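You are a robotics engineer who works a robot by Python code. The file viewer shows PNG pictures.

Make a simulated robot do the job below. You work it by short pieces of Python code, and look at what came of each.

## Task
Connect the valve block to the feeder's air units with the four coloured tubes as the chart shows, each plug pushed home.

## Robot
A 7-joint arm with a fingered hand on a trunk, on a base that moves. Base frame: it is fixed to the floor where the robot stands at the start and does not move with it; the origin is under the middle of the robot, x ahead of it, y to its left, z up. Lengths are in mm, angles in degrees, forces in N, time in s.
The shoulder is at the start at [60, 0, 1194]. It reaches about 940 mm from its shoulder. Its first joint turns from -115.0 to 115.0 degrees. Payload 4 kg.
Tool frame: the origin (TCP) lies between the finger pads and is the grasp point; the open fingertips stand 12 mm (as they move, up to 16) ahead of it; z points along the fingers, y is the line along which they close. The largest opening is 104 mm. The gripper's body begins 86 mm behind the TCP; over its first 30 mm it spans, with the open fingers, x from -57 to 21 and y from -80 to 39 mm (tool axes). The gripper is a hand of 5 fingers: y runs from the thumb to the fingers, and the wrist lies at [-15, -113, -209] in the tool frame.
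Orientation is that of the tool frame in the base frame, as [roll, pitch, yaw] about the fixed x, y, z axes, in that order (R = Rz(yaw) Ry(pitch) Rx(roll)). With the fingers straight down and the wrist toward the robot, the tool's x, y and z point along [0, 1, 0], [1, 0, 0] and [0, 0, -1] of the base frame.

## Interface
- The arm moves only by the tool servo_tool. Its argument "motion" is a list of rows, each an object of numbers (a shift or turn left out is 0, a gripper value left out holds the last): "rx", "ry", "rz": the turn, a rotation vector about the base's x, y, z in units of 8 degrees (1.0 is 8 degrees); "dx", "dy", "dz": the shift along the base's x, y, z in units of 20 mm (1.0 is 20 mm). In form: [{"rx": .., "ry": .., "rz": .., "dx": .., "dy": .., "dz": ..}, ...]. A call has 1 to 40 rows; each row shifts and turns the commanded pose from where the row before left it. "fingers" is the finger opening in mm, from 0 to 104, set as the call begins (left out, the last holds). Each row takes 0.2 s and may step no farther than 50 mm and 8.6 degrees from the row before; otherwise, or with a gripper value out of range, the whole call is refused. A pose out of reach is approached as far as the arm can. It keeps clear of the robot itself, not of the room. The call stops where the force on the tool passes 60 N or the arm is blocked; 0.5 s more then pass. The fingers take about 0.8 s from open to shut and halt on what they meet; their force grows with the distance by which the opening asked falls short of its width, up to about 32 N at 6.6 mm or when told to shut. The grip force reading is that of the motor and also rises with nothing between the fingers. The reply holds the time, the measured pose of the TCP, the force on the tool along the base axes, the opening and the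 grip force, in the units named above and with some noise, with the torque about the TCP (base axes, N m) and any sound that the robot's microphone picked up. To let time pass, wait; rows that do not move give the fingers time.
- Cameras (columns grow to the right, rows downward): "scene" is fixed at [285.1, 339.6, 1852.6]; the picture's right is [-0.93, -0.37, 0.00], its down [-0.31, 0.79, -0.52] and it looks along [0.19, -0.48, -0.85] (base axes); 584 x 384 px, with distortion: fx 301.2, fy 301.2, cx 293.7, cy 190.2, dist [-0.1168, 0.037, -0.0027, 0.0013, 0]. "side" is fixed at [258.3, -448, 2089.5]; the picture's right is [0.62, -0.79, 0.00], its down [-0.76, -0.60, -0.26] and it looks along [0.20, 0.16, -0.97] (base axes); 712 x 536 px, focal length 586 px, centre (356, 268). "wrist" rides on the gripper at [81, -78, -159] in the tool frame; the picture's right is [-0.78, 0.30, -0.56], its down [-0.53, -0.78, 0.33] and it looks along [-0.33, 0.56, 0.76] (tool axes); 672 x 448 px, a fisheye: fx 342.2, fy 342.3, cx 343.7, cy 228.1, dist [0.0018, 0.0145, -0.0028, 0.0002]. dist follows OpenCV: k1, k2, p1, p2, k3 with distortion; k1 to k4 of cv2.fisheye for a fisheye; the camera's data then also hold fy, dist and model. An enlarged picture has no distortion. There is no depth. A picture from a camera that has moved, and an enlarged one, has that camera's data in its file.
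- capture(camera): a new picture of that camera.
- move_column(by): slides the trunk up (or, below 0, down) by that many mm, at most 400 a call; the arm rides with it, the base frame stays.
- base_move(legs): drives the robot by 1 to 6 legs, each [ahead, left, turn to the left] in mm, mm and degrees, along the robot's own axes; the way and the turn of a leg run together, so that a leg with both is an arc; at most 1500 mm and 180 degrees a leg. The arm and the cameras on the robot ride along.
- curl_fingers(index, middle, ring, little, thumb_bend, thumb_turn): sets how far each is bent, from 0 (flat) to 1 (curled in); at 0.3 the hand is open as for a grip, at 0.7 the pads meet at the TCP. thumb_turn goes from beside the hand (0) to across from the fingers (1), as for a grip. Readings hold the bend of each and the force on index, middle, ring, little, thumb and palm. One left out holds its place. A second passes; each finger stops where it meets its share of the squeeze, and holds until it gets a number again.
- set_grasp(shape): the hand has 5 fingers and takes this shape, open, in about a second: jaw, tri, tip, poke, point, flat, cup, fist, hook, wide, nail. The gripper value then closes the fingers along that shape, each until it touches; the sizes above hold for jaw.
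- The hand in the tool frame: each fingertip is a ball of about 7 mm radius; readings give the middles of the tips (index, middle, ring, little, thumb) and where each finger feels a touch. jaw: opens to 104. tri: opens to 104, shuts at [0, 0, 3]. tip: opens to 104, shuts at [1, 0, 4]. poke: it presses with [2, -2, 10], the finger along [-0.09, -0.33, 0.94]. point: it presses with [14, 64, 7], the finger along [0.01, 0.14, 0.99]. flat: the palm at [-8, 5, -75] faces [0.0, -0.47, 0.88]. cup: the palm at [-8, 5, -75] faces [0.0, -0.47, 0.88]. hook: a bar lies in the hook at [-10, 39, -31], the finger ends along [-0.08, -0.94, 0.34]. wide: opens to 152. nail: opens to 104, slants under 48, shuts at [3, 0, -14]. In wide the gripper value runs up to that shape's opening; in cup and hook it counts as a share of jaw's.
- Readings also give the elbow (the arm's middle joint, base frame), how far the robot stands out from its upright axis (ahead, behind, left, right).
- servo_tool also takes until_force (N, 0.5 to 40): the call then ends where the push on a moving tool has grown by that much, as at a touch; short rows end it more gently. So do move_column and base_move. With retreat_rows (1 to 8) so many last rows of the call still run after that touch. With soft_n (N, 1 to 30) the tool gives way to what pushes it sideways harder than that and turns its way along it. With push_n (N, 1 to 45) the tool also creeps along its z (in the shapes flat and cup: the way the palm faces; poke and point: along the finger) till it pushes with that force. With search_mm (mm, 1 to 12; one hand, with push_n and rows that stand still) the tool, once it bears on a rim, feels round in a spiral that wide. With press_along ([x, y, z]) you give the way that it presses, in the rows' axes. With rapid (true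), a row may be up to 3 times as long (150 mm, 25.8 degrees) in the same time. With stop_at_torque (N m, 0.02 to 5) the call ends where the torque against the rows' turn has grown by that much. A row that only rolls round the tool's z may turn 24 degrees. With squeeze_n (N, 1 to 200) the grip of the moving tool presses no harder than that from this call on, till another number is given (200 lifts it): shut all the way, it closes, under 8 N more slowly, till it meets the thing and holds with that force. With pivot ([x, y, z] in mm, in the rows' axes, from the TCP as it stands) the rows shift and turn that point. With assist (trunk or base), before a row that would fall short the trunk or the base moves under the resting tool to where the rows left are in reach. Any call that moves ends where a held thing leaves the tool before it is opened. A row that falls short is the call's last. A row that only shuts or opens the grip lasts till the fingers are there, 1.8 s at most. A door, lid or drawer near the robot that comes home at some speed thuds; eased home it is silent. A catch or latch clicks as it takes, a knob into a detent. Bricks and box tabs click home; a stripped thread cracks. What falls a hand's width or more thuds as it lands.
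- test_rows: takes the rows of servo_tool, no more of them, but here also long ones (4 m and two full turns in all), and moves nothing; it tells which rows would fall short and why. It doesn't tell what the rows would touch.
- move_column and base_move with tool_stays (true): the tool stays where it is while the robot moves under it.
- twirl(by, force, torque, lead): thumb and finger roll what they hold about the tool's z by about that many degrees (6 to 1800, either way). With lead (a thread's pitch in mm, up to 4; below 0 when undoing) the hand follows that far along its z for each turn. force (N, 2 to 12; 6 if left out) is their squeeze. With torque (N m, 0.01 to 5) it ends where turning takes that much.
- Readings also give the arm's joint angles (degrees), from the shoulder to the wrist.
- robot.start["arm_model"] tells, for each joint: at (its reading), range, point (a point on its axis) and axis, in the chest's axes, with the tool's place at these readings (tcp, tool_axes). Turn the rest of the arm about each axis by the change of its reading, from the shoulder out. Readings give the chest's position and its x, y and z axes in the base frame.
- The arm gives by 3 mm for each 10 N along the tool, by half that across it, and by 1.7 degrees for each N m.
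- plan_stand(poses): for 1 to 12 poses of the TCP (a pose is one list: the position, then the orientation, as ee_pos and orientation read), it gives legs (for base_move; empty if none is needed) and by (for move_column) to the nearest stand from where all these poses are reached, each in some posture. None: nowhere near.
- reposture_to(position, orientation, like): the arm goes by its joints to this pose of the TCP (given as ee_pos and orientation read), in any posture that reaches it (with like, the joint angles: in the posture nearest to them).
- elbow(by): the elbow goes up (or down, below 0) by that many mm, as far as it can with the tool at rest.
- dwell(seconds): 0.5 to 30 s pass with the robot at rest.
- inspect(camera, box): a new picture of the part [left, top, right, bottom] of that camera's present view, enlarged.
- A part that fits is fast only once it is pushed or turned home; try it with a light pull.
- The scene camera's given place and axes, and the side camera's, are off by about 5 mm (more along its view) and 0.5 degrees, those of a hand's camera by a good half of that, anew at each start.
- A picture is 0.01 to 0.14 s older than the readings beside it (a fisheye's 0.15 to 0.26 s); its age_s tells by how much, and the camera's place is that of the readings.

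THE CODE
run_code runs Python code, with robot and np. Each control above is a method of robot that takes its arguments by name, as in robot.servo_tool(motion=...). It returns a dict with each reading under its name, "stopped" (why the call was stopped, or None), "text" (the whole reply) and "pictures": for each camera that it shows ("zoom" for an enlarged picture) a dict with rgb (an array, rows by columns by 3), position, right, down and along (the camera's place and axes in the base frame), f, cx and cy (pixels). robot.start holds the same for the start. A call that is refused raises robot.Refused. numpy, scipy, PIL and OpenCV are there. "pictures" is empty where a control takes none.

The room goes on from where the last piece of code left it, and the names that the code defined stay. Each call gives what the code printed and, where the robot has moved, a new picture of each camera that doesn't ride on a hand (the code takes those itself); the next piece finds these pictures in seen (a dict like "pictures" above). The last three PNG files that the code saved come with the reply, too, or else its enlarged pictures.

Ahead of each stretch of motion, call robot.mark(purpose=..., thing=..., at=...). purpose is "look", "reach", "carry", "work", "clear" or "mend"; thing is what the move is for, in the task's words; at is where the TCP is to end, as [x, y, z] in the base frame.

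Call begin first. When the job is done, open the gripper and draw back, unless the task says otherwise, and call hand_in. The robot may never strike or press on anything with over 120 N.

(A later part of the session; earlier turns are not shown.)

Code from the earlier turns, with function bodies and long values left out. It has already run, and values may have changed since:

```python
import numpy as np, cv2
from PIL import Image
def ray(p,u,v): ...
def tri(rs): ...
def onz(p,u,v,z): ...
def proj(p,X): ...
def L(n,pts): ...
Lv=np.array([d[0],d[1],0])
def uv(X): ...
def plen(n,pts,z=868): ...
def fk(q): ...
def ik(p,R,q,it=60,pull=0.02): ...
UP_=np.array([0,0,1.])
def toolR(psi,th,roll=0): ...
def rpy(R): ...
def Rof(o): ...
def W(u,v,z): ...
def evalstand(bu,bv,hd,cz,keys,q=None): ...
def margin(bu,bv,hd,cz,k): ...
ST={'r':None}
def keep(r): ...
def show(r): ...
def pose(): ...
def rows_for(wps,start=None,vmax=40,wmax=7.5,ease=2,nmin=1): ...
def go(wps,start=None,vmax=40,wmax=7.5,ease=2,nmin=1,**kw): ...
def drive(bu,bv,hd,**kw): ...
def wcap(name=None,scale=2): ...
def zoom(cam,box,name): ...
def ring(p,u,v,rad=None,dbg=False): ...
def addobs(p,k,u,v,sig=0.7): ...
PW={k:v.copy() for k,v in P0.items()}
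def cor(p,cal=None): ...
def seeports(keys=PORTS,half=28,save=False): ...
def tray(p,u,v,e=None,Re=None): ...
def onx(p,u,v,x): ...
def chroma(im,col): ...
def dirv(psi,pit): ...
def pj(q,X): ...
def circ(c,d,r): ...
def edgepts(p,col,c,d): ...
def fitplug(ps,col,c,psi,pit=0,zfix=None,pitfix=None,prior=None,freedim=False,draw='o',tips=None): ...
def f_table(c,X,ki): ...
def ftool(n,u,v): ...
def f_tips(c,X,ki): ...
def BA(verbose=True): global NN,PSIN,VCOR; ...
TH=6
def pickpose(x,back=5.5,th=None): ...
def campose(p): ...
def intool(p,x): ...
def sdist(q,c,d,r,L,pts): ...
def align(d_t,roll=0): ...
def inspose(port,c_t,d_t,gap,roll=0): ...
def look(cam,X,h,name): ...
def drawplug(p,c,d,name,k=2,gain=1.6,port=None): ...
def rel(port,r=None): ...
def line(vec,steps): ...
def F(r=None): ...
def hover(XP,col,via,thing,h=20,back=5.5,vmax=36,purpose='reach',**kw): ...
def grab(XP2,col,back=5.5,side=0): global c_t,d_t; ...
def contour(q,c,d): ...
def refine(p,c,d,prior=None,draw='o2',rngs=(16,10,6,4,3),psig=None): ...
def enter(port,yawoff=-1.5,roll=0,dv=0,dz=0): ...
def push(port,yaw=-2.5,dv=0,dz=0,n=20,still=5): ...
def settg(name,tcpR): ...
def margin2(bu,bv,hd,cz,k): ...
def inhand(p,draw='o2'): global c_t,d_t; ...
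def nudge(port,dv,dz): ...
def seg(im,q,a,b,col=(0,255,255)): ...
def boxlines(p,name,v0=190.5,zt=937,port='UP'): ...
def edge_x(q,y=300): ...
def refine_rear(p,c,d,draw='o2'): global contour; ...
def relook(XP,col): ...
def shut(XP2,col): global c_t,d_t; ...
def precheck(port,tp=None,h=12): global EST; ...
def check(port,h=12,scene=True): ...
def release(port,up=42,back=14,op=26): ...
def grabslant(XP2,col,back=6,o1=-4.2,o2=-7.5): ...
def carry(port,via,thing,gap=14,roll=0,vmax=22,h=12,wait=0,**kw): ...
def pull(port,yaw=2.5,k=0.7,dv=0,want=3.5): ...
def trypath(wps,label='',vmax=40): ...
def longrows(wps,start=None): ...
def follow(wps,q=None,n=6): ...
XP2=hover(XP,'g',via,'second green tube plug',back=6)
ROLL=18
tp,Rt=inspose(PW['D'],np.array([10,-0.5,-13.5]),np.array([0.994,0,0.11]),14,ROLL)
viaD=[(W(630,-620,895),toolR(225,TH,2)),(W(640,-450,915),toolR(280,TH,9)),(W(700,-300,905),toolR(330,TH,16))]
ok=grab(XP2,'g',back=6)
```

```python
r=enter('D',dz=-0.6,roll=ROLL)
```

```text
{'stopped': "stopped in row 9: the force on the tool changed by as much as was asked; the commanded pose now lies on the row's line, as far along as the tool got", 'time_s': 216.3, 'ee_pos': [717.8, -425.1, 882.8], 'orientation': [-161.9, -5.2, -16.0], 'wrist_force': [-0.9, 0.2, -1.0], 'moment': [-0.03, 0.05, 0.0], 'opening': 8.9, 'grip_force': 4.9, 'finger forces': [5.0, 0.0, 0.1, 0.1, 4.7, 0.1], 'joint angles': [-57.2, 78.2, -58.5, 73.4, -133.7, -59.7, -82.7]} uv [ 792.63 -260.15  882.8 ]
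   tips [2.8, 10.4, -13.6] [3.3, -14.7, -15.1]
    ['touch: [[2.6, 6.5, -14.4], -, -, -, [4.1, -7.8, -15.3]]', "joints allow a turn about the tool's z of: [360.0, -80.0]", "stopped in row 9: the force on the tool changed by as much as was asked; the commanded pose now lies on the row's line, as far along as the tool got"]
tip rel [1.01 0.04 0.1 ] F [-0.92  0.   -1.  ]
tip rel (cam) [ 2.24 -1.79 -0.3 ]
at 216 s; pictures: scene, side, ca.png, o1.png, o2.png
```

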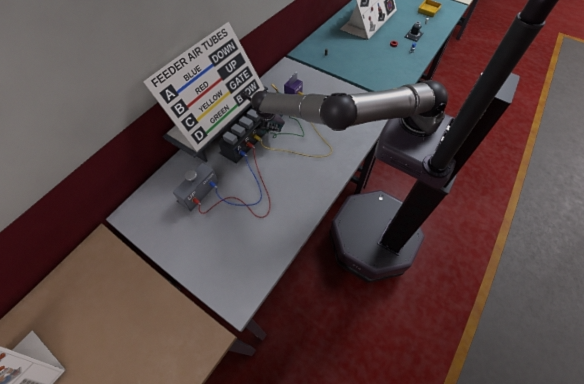

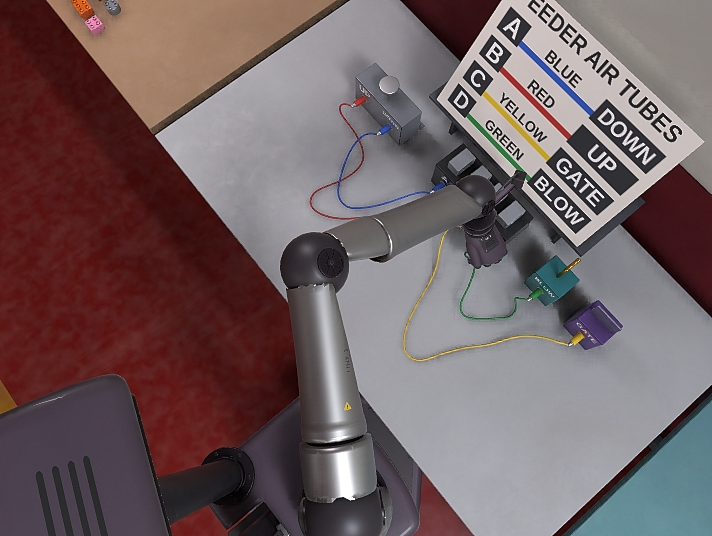

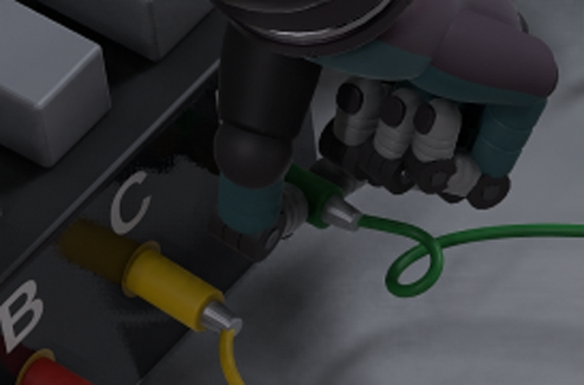

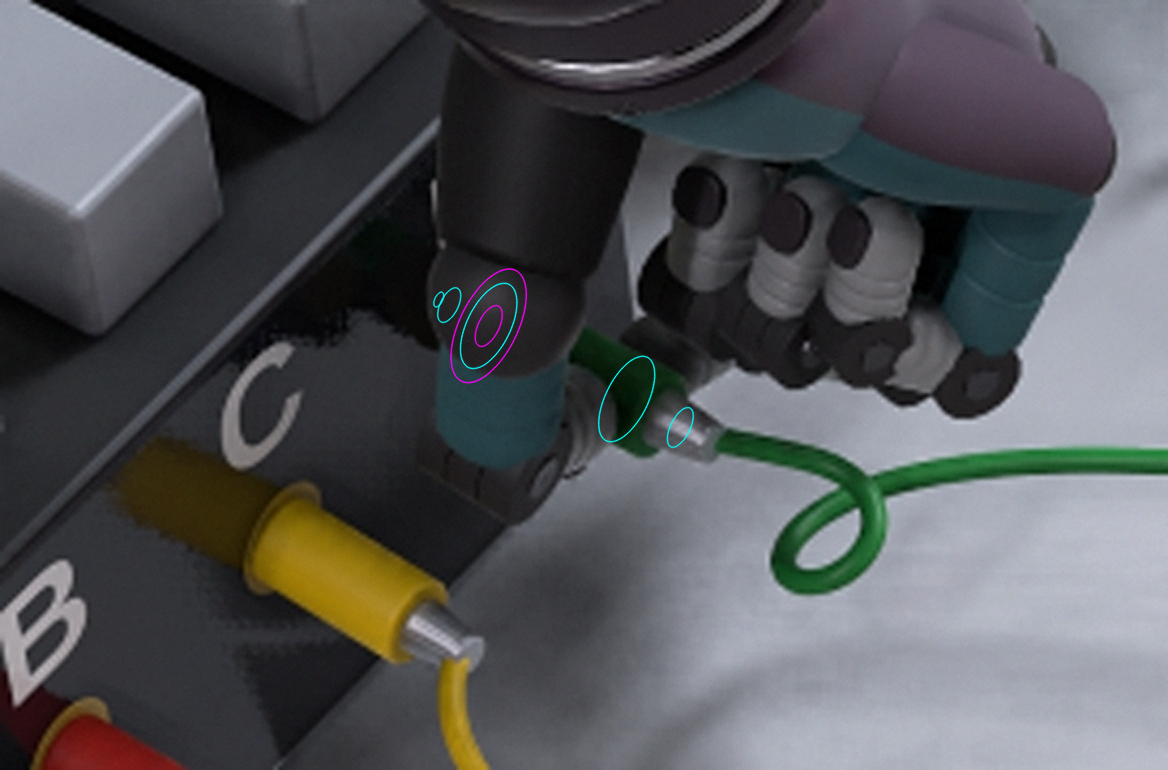

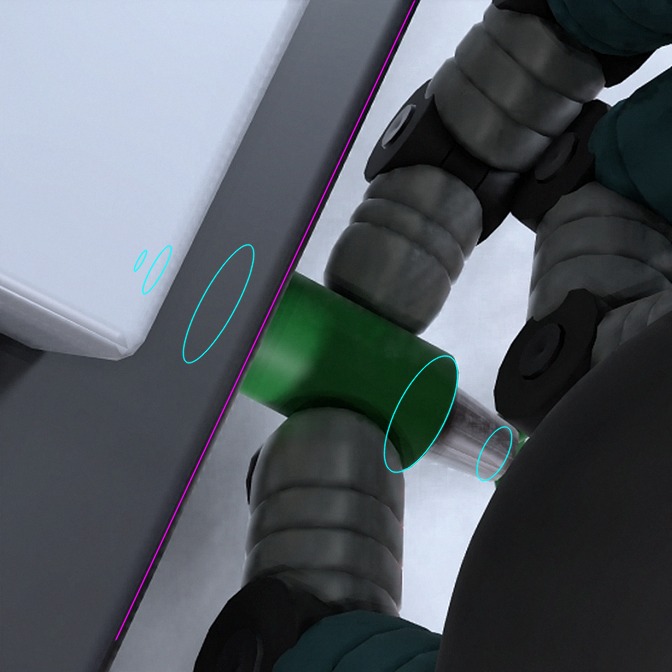

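```python
AX=UP_*np.cos(np.radians(ROLL))-Lv*np.sin(np.radians(ROLL))
def pushR(port,yaw=-3,dv=0,dz=0,n=20,still=5):
    rows=line(Lv*dv+UP_*dz+NN*1e-3,[1,1,1])
    for q in rows:
        a=AX*yaw/8/3; q['rx'],q['ry'],q['rz']=[float(v) for v in a]
    r=keep(robot.servo_tool(motion=rows+[dict(dz=0)]*still,push_n=n,press_along=[float(v) for v in NN],pivot=[float(v) for v in NN*25+AX*13],squeeze_n=25,fingers=0))
    show(r); print('tip rel',rel(port),'F',F()); check(port); return r
r=pushR('D',yaw=-3,dv=-2.0,dz=0)
```

```text
{'stopped': None, 'time_s': 218.2, 'ee_pos': [726.3, -428.9, 882.1], 'orientation': [-162.1, -3.7, -19.0], 'wrist_force': [-14.6, 2.8, -1.7], 'moment': [-0.04, -0.2, -0.17], 'opening': 7.2, 'grip_force': 24.4, 'finger forces': [20.9, 0.1, 0.1, 0.1, 20.2, 0.0], 'joint angles': [-54.5, 79.7, -58.8, 68.4, -134.1, -64.0, -79.3]} uv [ 801.75 -262.03  882.1 ]
   tips [2.8, 10.4, -13.6] [-0.9, -12.0, -16.4]
    ['mean force: [-12.95, 1.34, -0.69]', 'touch: [[3.5, 5.6, -14.1], -, -, -, [0.1, -7.7, -15.8]]', "joints allow a turn about the tool's z of: [360.0, -90.0]", 'heard: snap']
tip rel [10.19 -3.3  -1.34] F [-12.93  -1.49  -0.69]
tip rel (cam) [10.43 -2.75 -2.01]
at 218 s; pictures: scene, side, ca.png, o1.png, o2.png
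```

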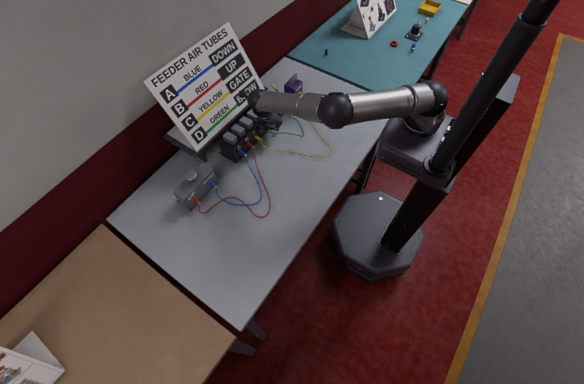

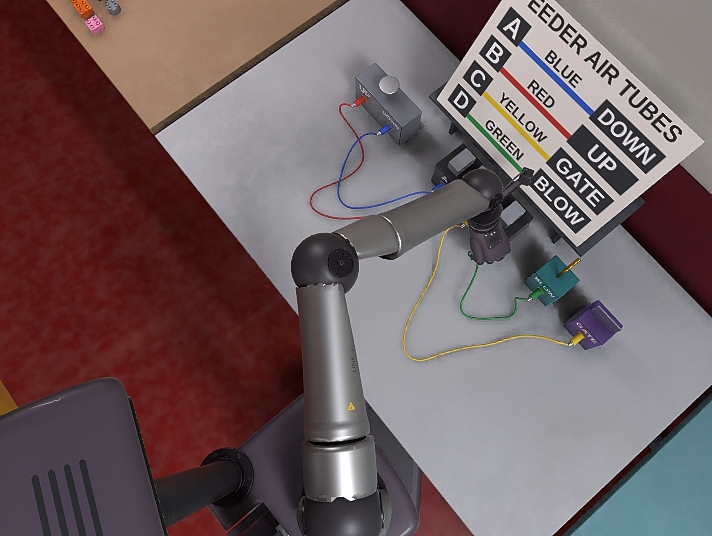

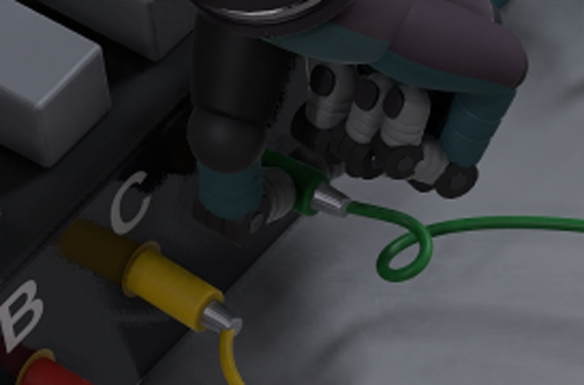

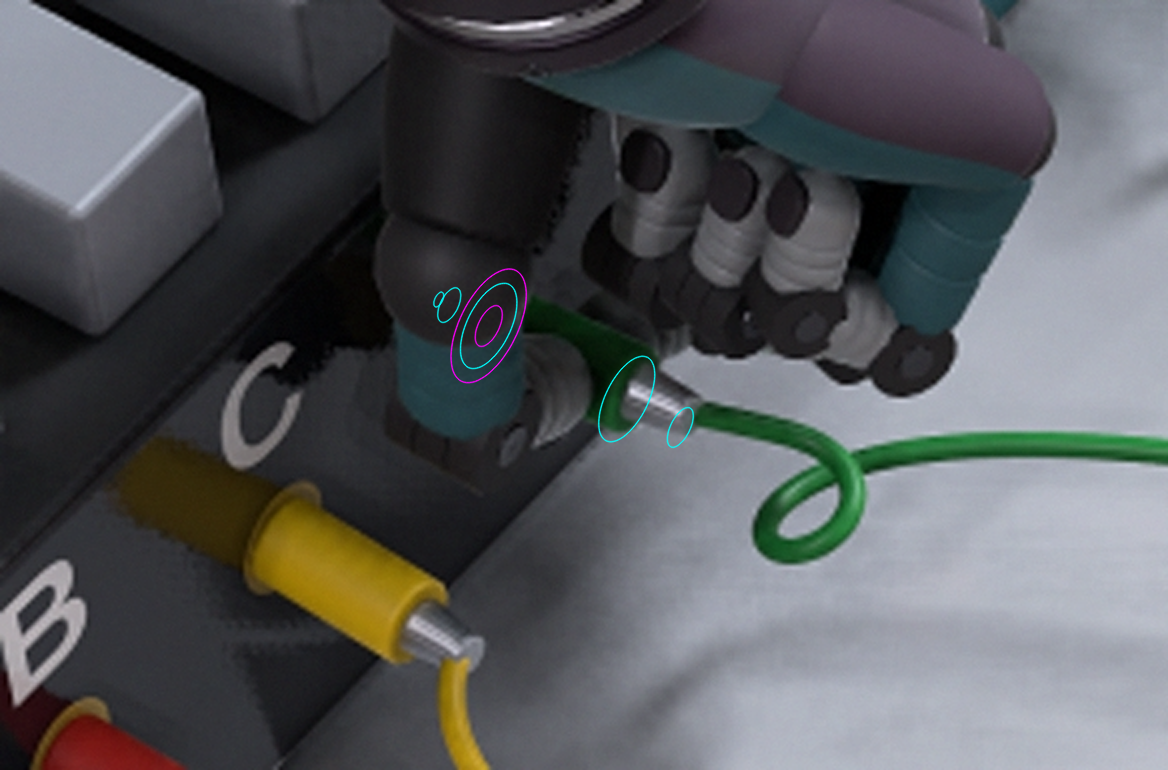

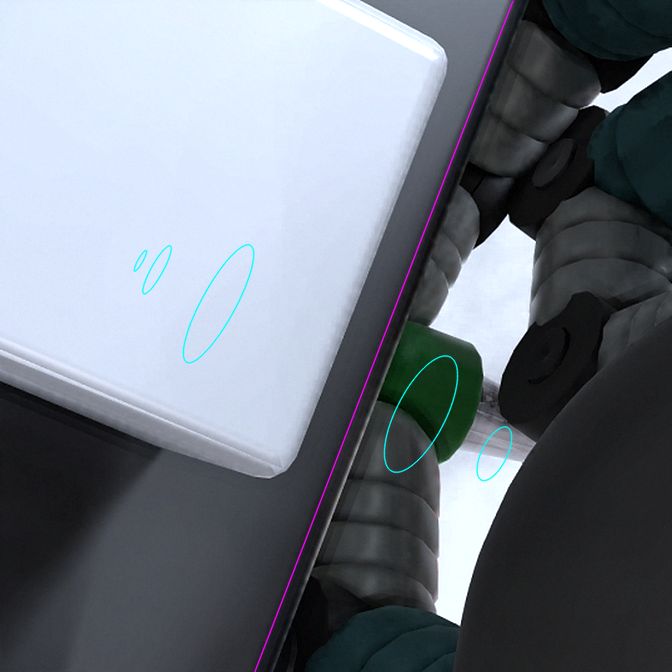

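```python
def pullR(port,yaw=3,k=0.7,dv=0,want=3.5):
    f=uv(np.array(ST['r']['wrist_force'])); fm=F(); d=(-f[0]+want)*k
    rows=line(-NN*d+Lv*(dv+0.5*fm[1])+UP_*0.4*fm[2],[1,1.3,1.3,1])
    for q in rows:
        a=AX*yaw/8/4; q['rx'],q['ry'],q['rz']=[float(v) for v in a]
    r=keep(robot.servo_tool(motion=rows+[dict(dz=0)]*2)); show(r); print('back',d,'F',F(),'tip rel',rel(port)); return r
r=pullR('D',yaw=3,k=0.66,dv=2.0)
check('D')
```

```text
{'stopped': None, 'time_s': 219.5, 'ee_pos': [724.6, -426.8, 882.2], 'orientation': [-161.8, -5.2, -16.0], 'wrist_force': [5.1, -1.9, -2.8], 'moment': [0.03, 0.1, 0.02], 'opening': 7.0, 'grip_force': 25.6, 'finger forces': [22.7, 0.1, 0.0, 0.0, 21.3, 0.1], 'joint angles': [-56.5, 78.5, -58.6, 72.1, -133.9, -60.2, -82.5]} uv [ 799.64 -260.34  882.2 ]
   tips [4.0, 10.5, -13.5] [3.3, -12.1, -16.2]
    ['mean force: [3.33, -1.71, -2.1]', 'touch: [[3.6, 5.3, -14.4], -, -, -, [3.3, -7.1, -16.3]]', "joints allow a turn about the tool's z of: [360.0, -80.0]"]
back 12.117740646494795 F [ 3.62 -0.95 -2.1 ] tip rel [ 8.02 -0.17 -0.51]
tip rel (cam) [7.84 1.05 0.87]
at 220 s; pictures: scene, side, ca.png, o1.png, o2.png
```

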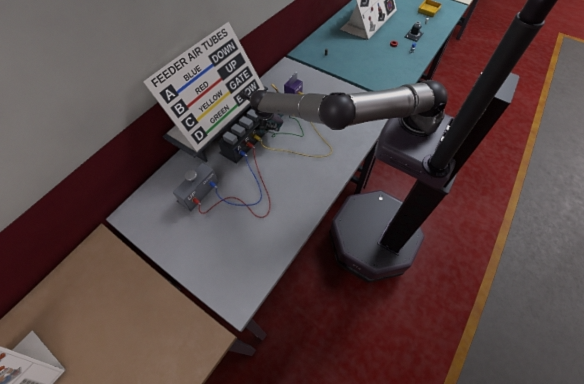

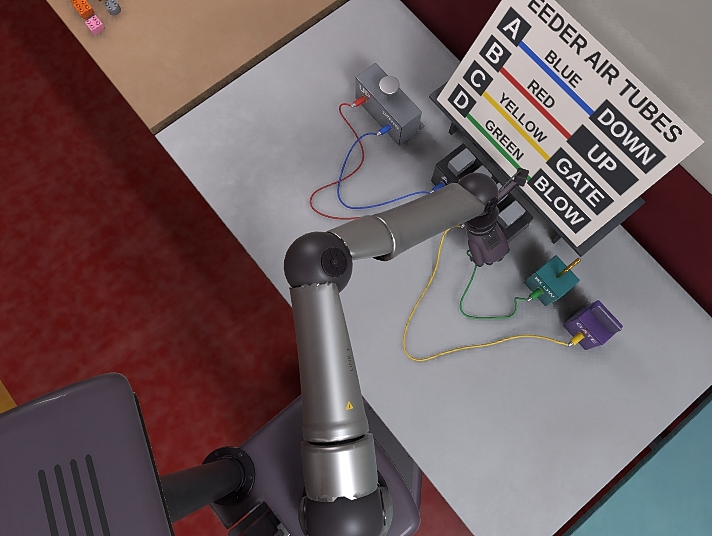

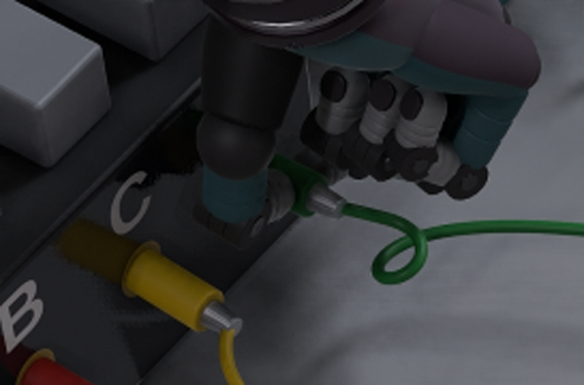

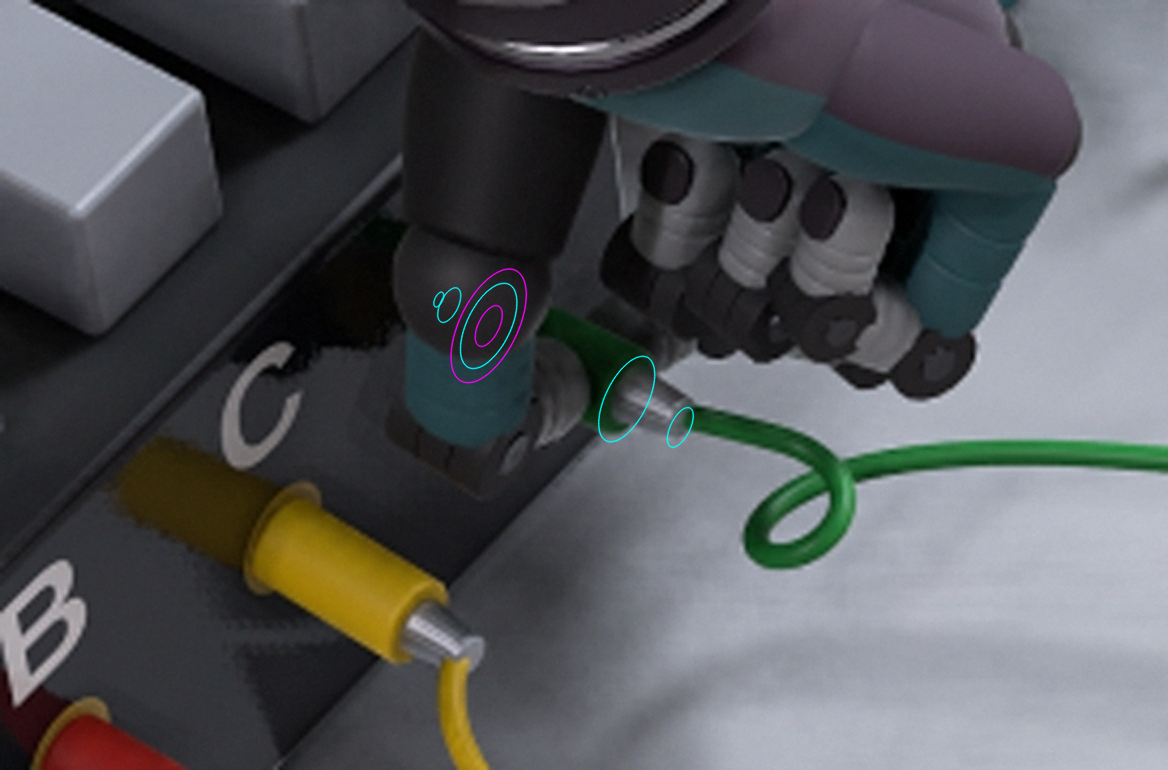

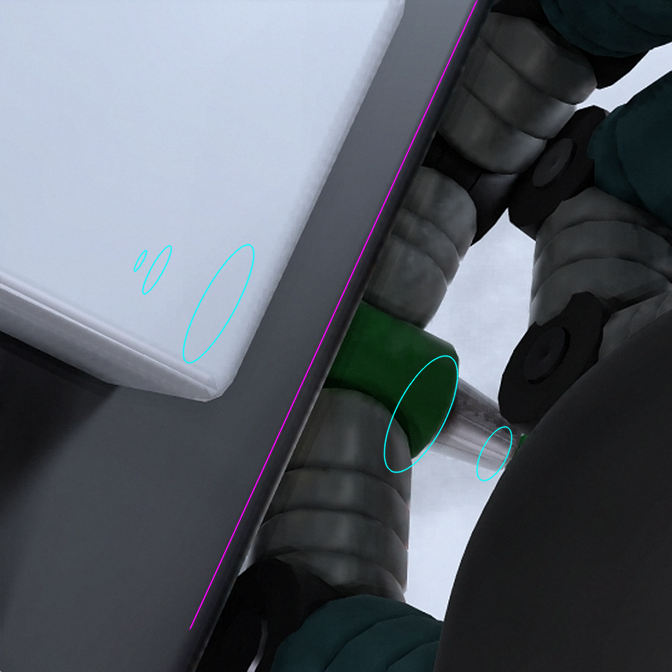

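```python
e,Re=pose(); end=W(570,-350,1010)
robot.mark(purpose='clear',thing='plug seated in D',at=[float(v) for v in end])
p1=e+AX*18-NN*2; p2=e+AX*46-NN*16
rows=[dict(dz=0)]*2+rows_for([(p1,Re),(p2,Re)],vmax=16,ease=1)
rows2=rows_for([(W(700,-300,985),toolR(340,TH,10)),(end,toolR(325,TH,0))],start=(p2,Re),vmax=36,ease=2)
t=robot.test_rows(motion=rows+rows2)['text']; print(t[:200])
if t.startswith('every row'):
    r=keep(robot.servo_tool(motion=rows,fingers=18)); show(r)
    if r['stopped'] is None:
        r=keep(robot.servo_tool(motion=rows2,fingers=70)); show(r)
        pa=zoom('side',[420,165,630,360],'sb')
        pb=zoom('scene',[170,70,330,225],'sc')
```

```text
every row is in reach
fingertips at the last pose, as now bent (base frame): [[474.0, -474.0, 1025.0], [468.0, -454.0, 1067.0], [454.0, -443.0, 1074.0], [445.0, -434.0, 1077.0], [485.0, -455.0, 1027.0
{'stopped': None, 'time_s': 222.6, 'ee_pos': [702.1, -435.4, 926.8], 'orientation': [-161.8, -5.2, -16.0], 'wrist_force': [-0.5, 0.5, 1.2], 'moment': [0.0, 0.0, -0.01], 'opening': 18.3, 'grip_force': 0.1, 'finger forces': [0.1, 0.0, 0.0, 0.0, 0.0, 0.0], 'joint angles': [-59.4, 72.6, -60.8, 79.1, -135.5, -60.9, -85.7]} uv [ 779.53 -273.6   926.8 ]
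   tips [2.8, 15.2, -12.6] [1.4, -16.9, -15.1]
    ["joints allow a turn about the tool's z of: [360.0, -80.0]"]
{'stopped': None, 'time_s': 225.6, 'ee_pos': [476.6, -463.4, 1010.4], 'orientation': [179.9, -5.9, -35.2], 'wrist_force': [1.2, -0.6, 1.0], 'moment': [-0.02, -0.01, 0.01], 'opening': 70.3, 'grip_force': 0.0, 'finger forces': [0.1, 0.0, 0.0, 0.1, 0.0, 0.1], 'joint angles': [-90.2, 66.0, -77.0, 111.9, -147.8, -74.2, -67.9]} uv [ 565.39 -349.61 1010.4 ]
   tips [-1.0, 41.6, 2.7] [-0.3, -43.4, 3.3]
    ["joints allow a turn about the tool's z of: [240.0, -40.0]"]
at 226 s; pictures: scene, side, sb.png, sc.png
```

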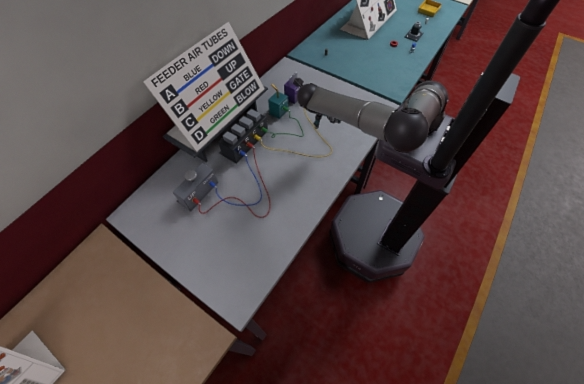

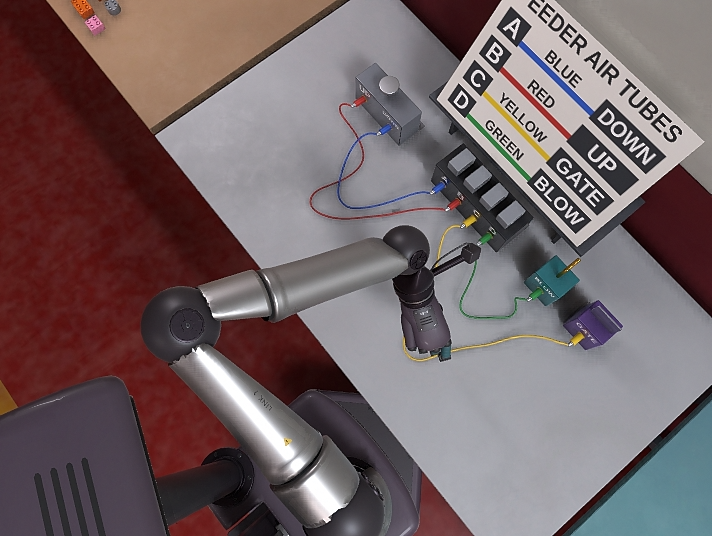

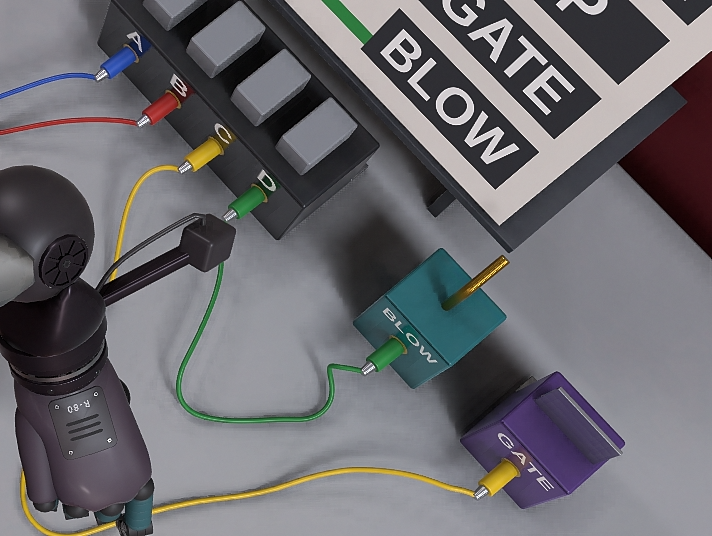

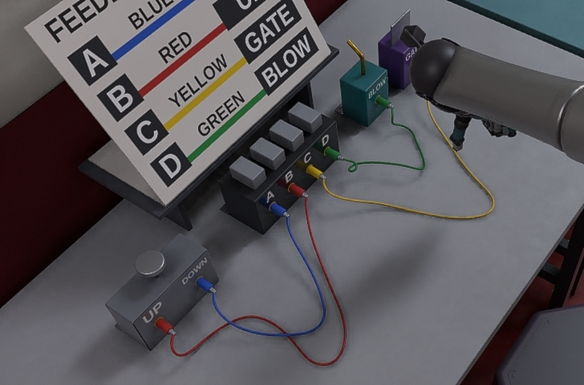

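```python
def sheet(cam,keys,h,name):
    ims=[]
    for k in keys:
        p=look(cam,PW[k]-NN*12,h,'tmp'); im=cv2.resize(p['rgb'],(440,330),interpolation=cv2.INTER_AREA)
        im=np.clip((im/255.)**0.75*255,0,255).astype(np.uint8).copy()
        cv2.putText(im,k,(6,24),cv2.FONT_HERSHEY_SIMPLEX,0.8,(255,255,255),2); ims.append(im)
    Image.fromarray(np.vstack([np.hstack(ims[:4]),np.hstack(ims[4:])])).save(name+'.png')
ks=['A','B','C','D','DOWN','UP','GATE','BLOW']
sheet('side',ks,13,'f1'); sheet('scene',ks,9,'f2')
pw=zoom('wrist',[20,20,420,420],'f3')
```

```text
at 226 s; pictures: tmp.png, f2.png, f3.png
```

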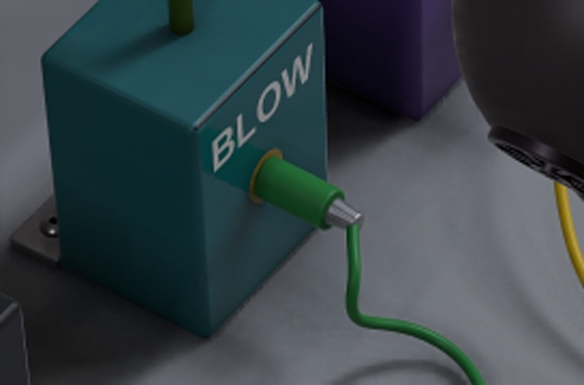

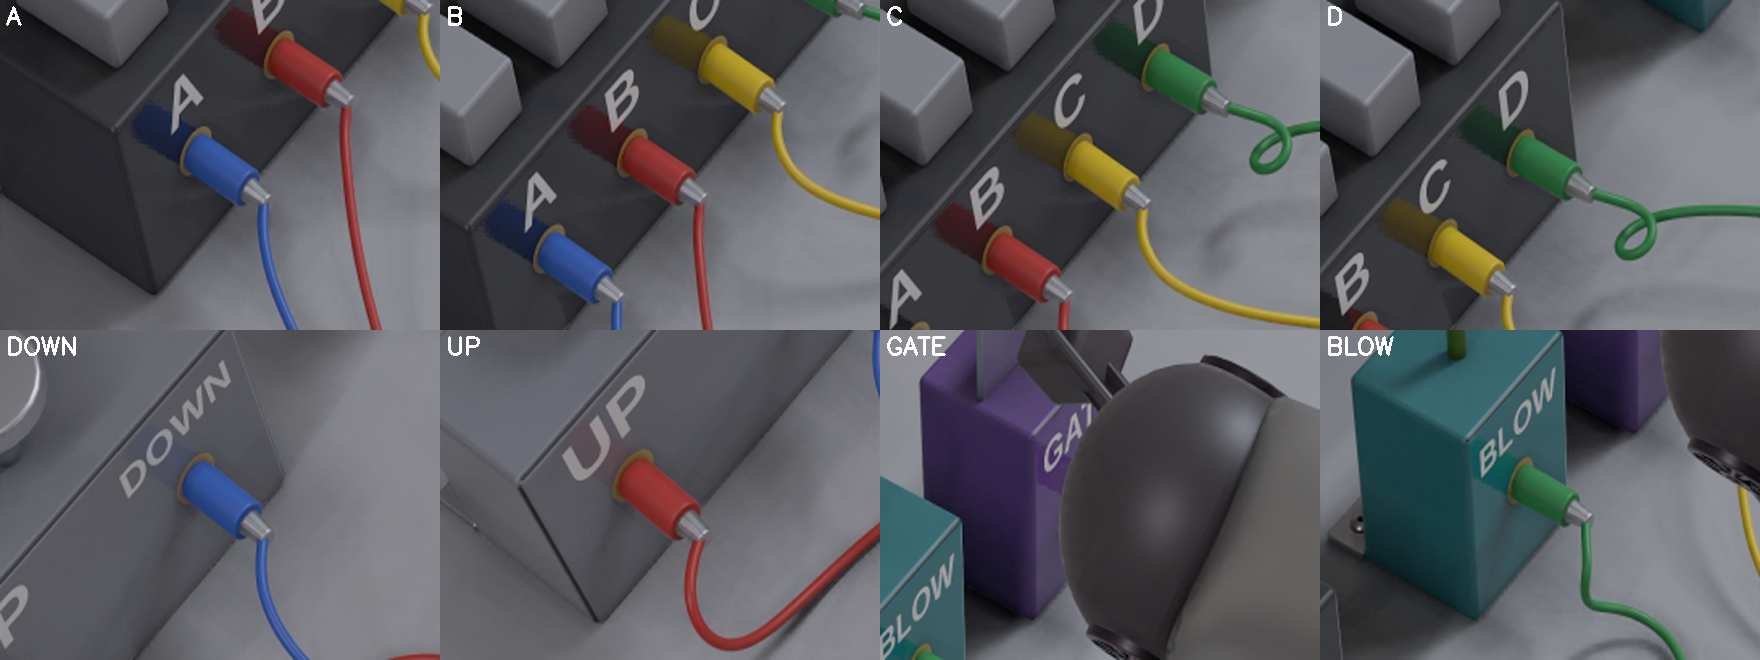

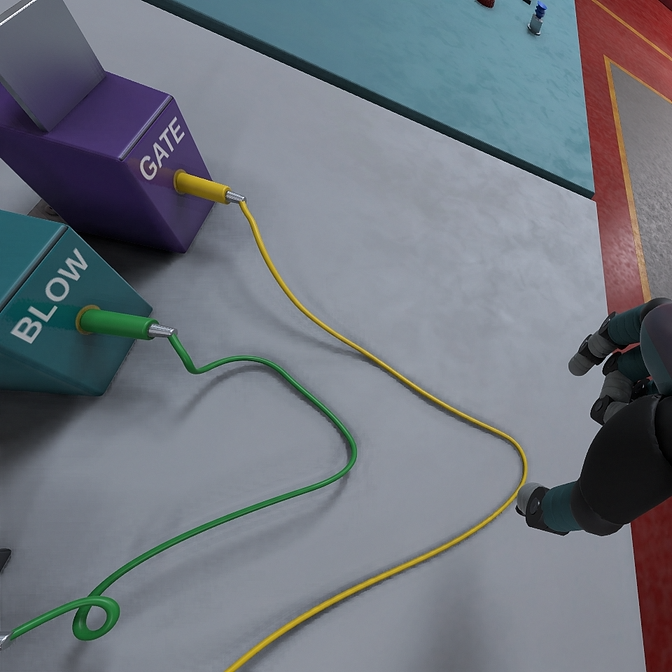

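View /tmp/f1.png

```text
The path /tmp/f1.png does not exist. Please provide a valid path.
```

```python
Image.open('f1.png').save('f4.png')
import os; print(os.getcwd())
```

```text
/workdir/runs/start0
at 226 s; pictures: f4.png
```

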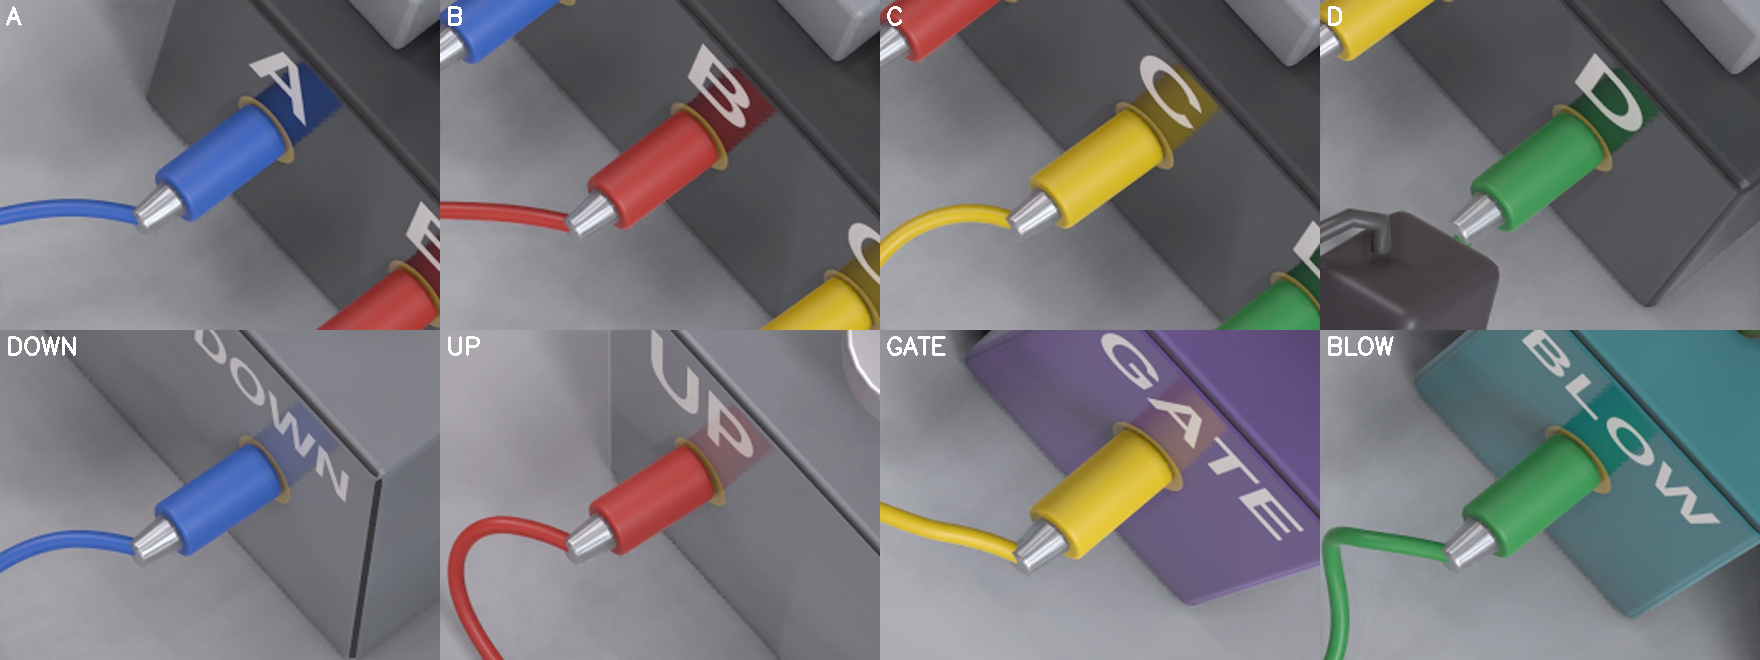

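Request:
hand_in()

```text
Handed in.
```

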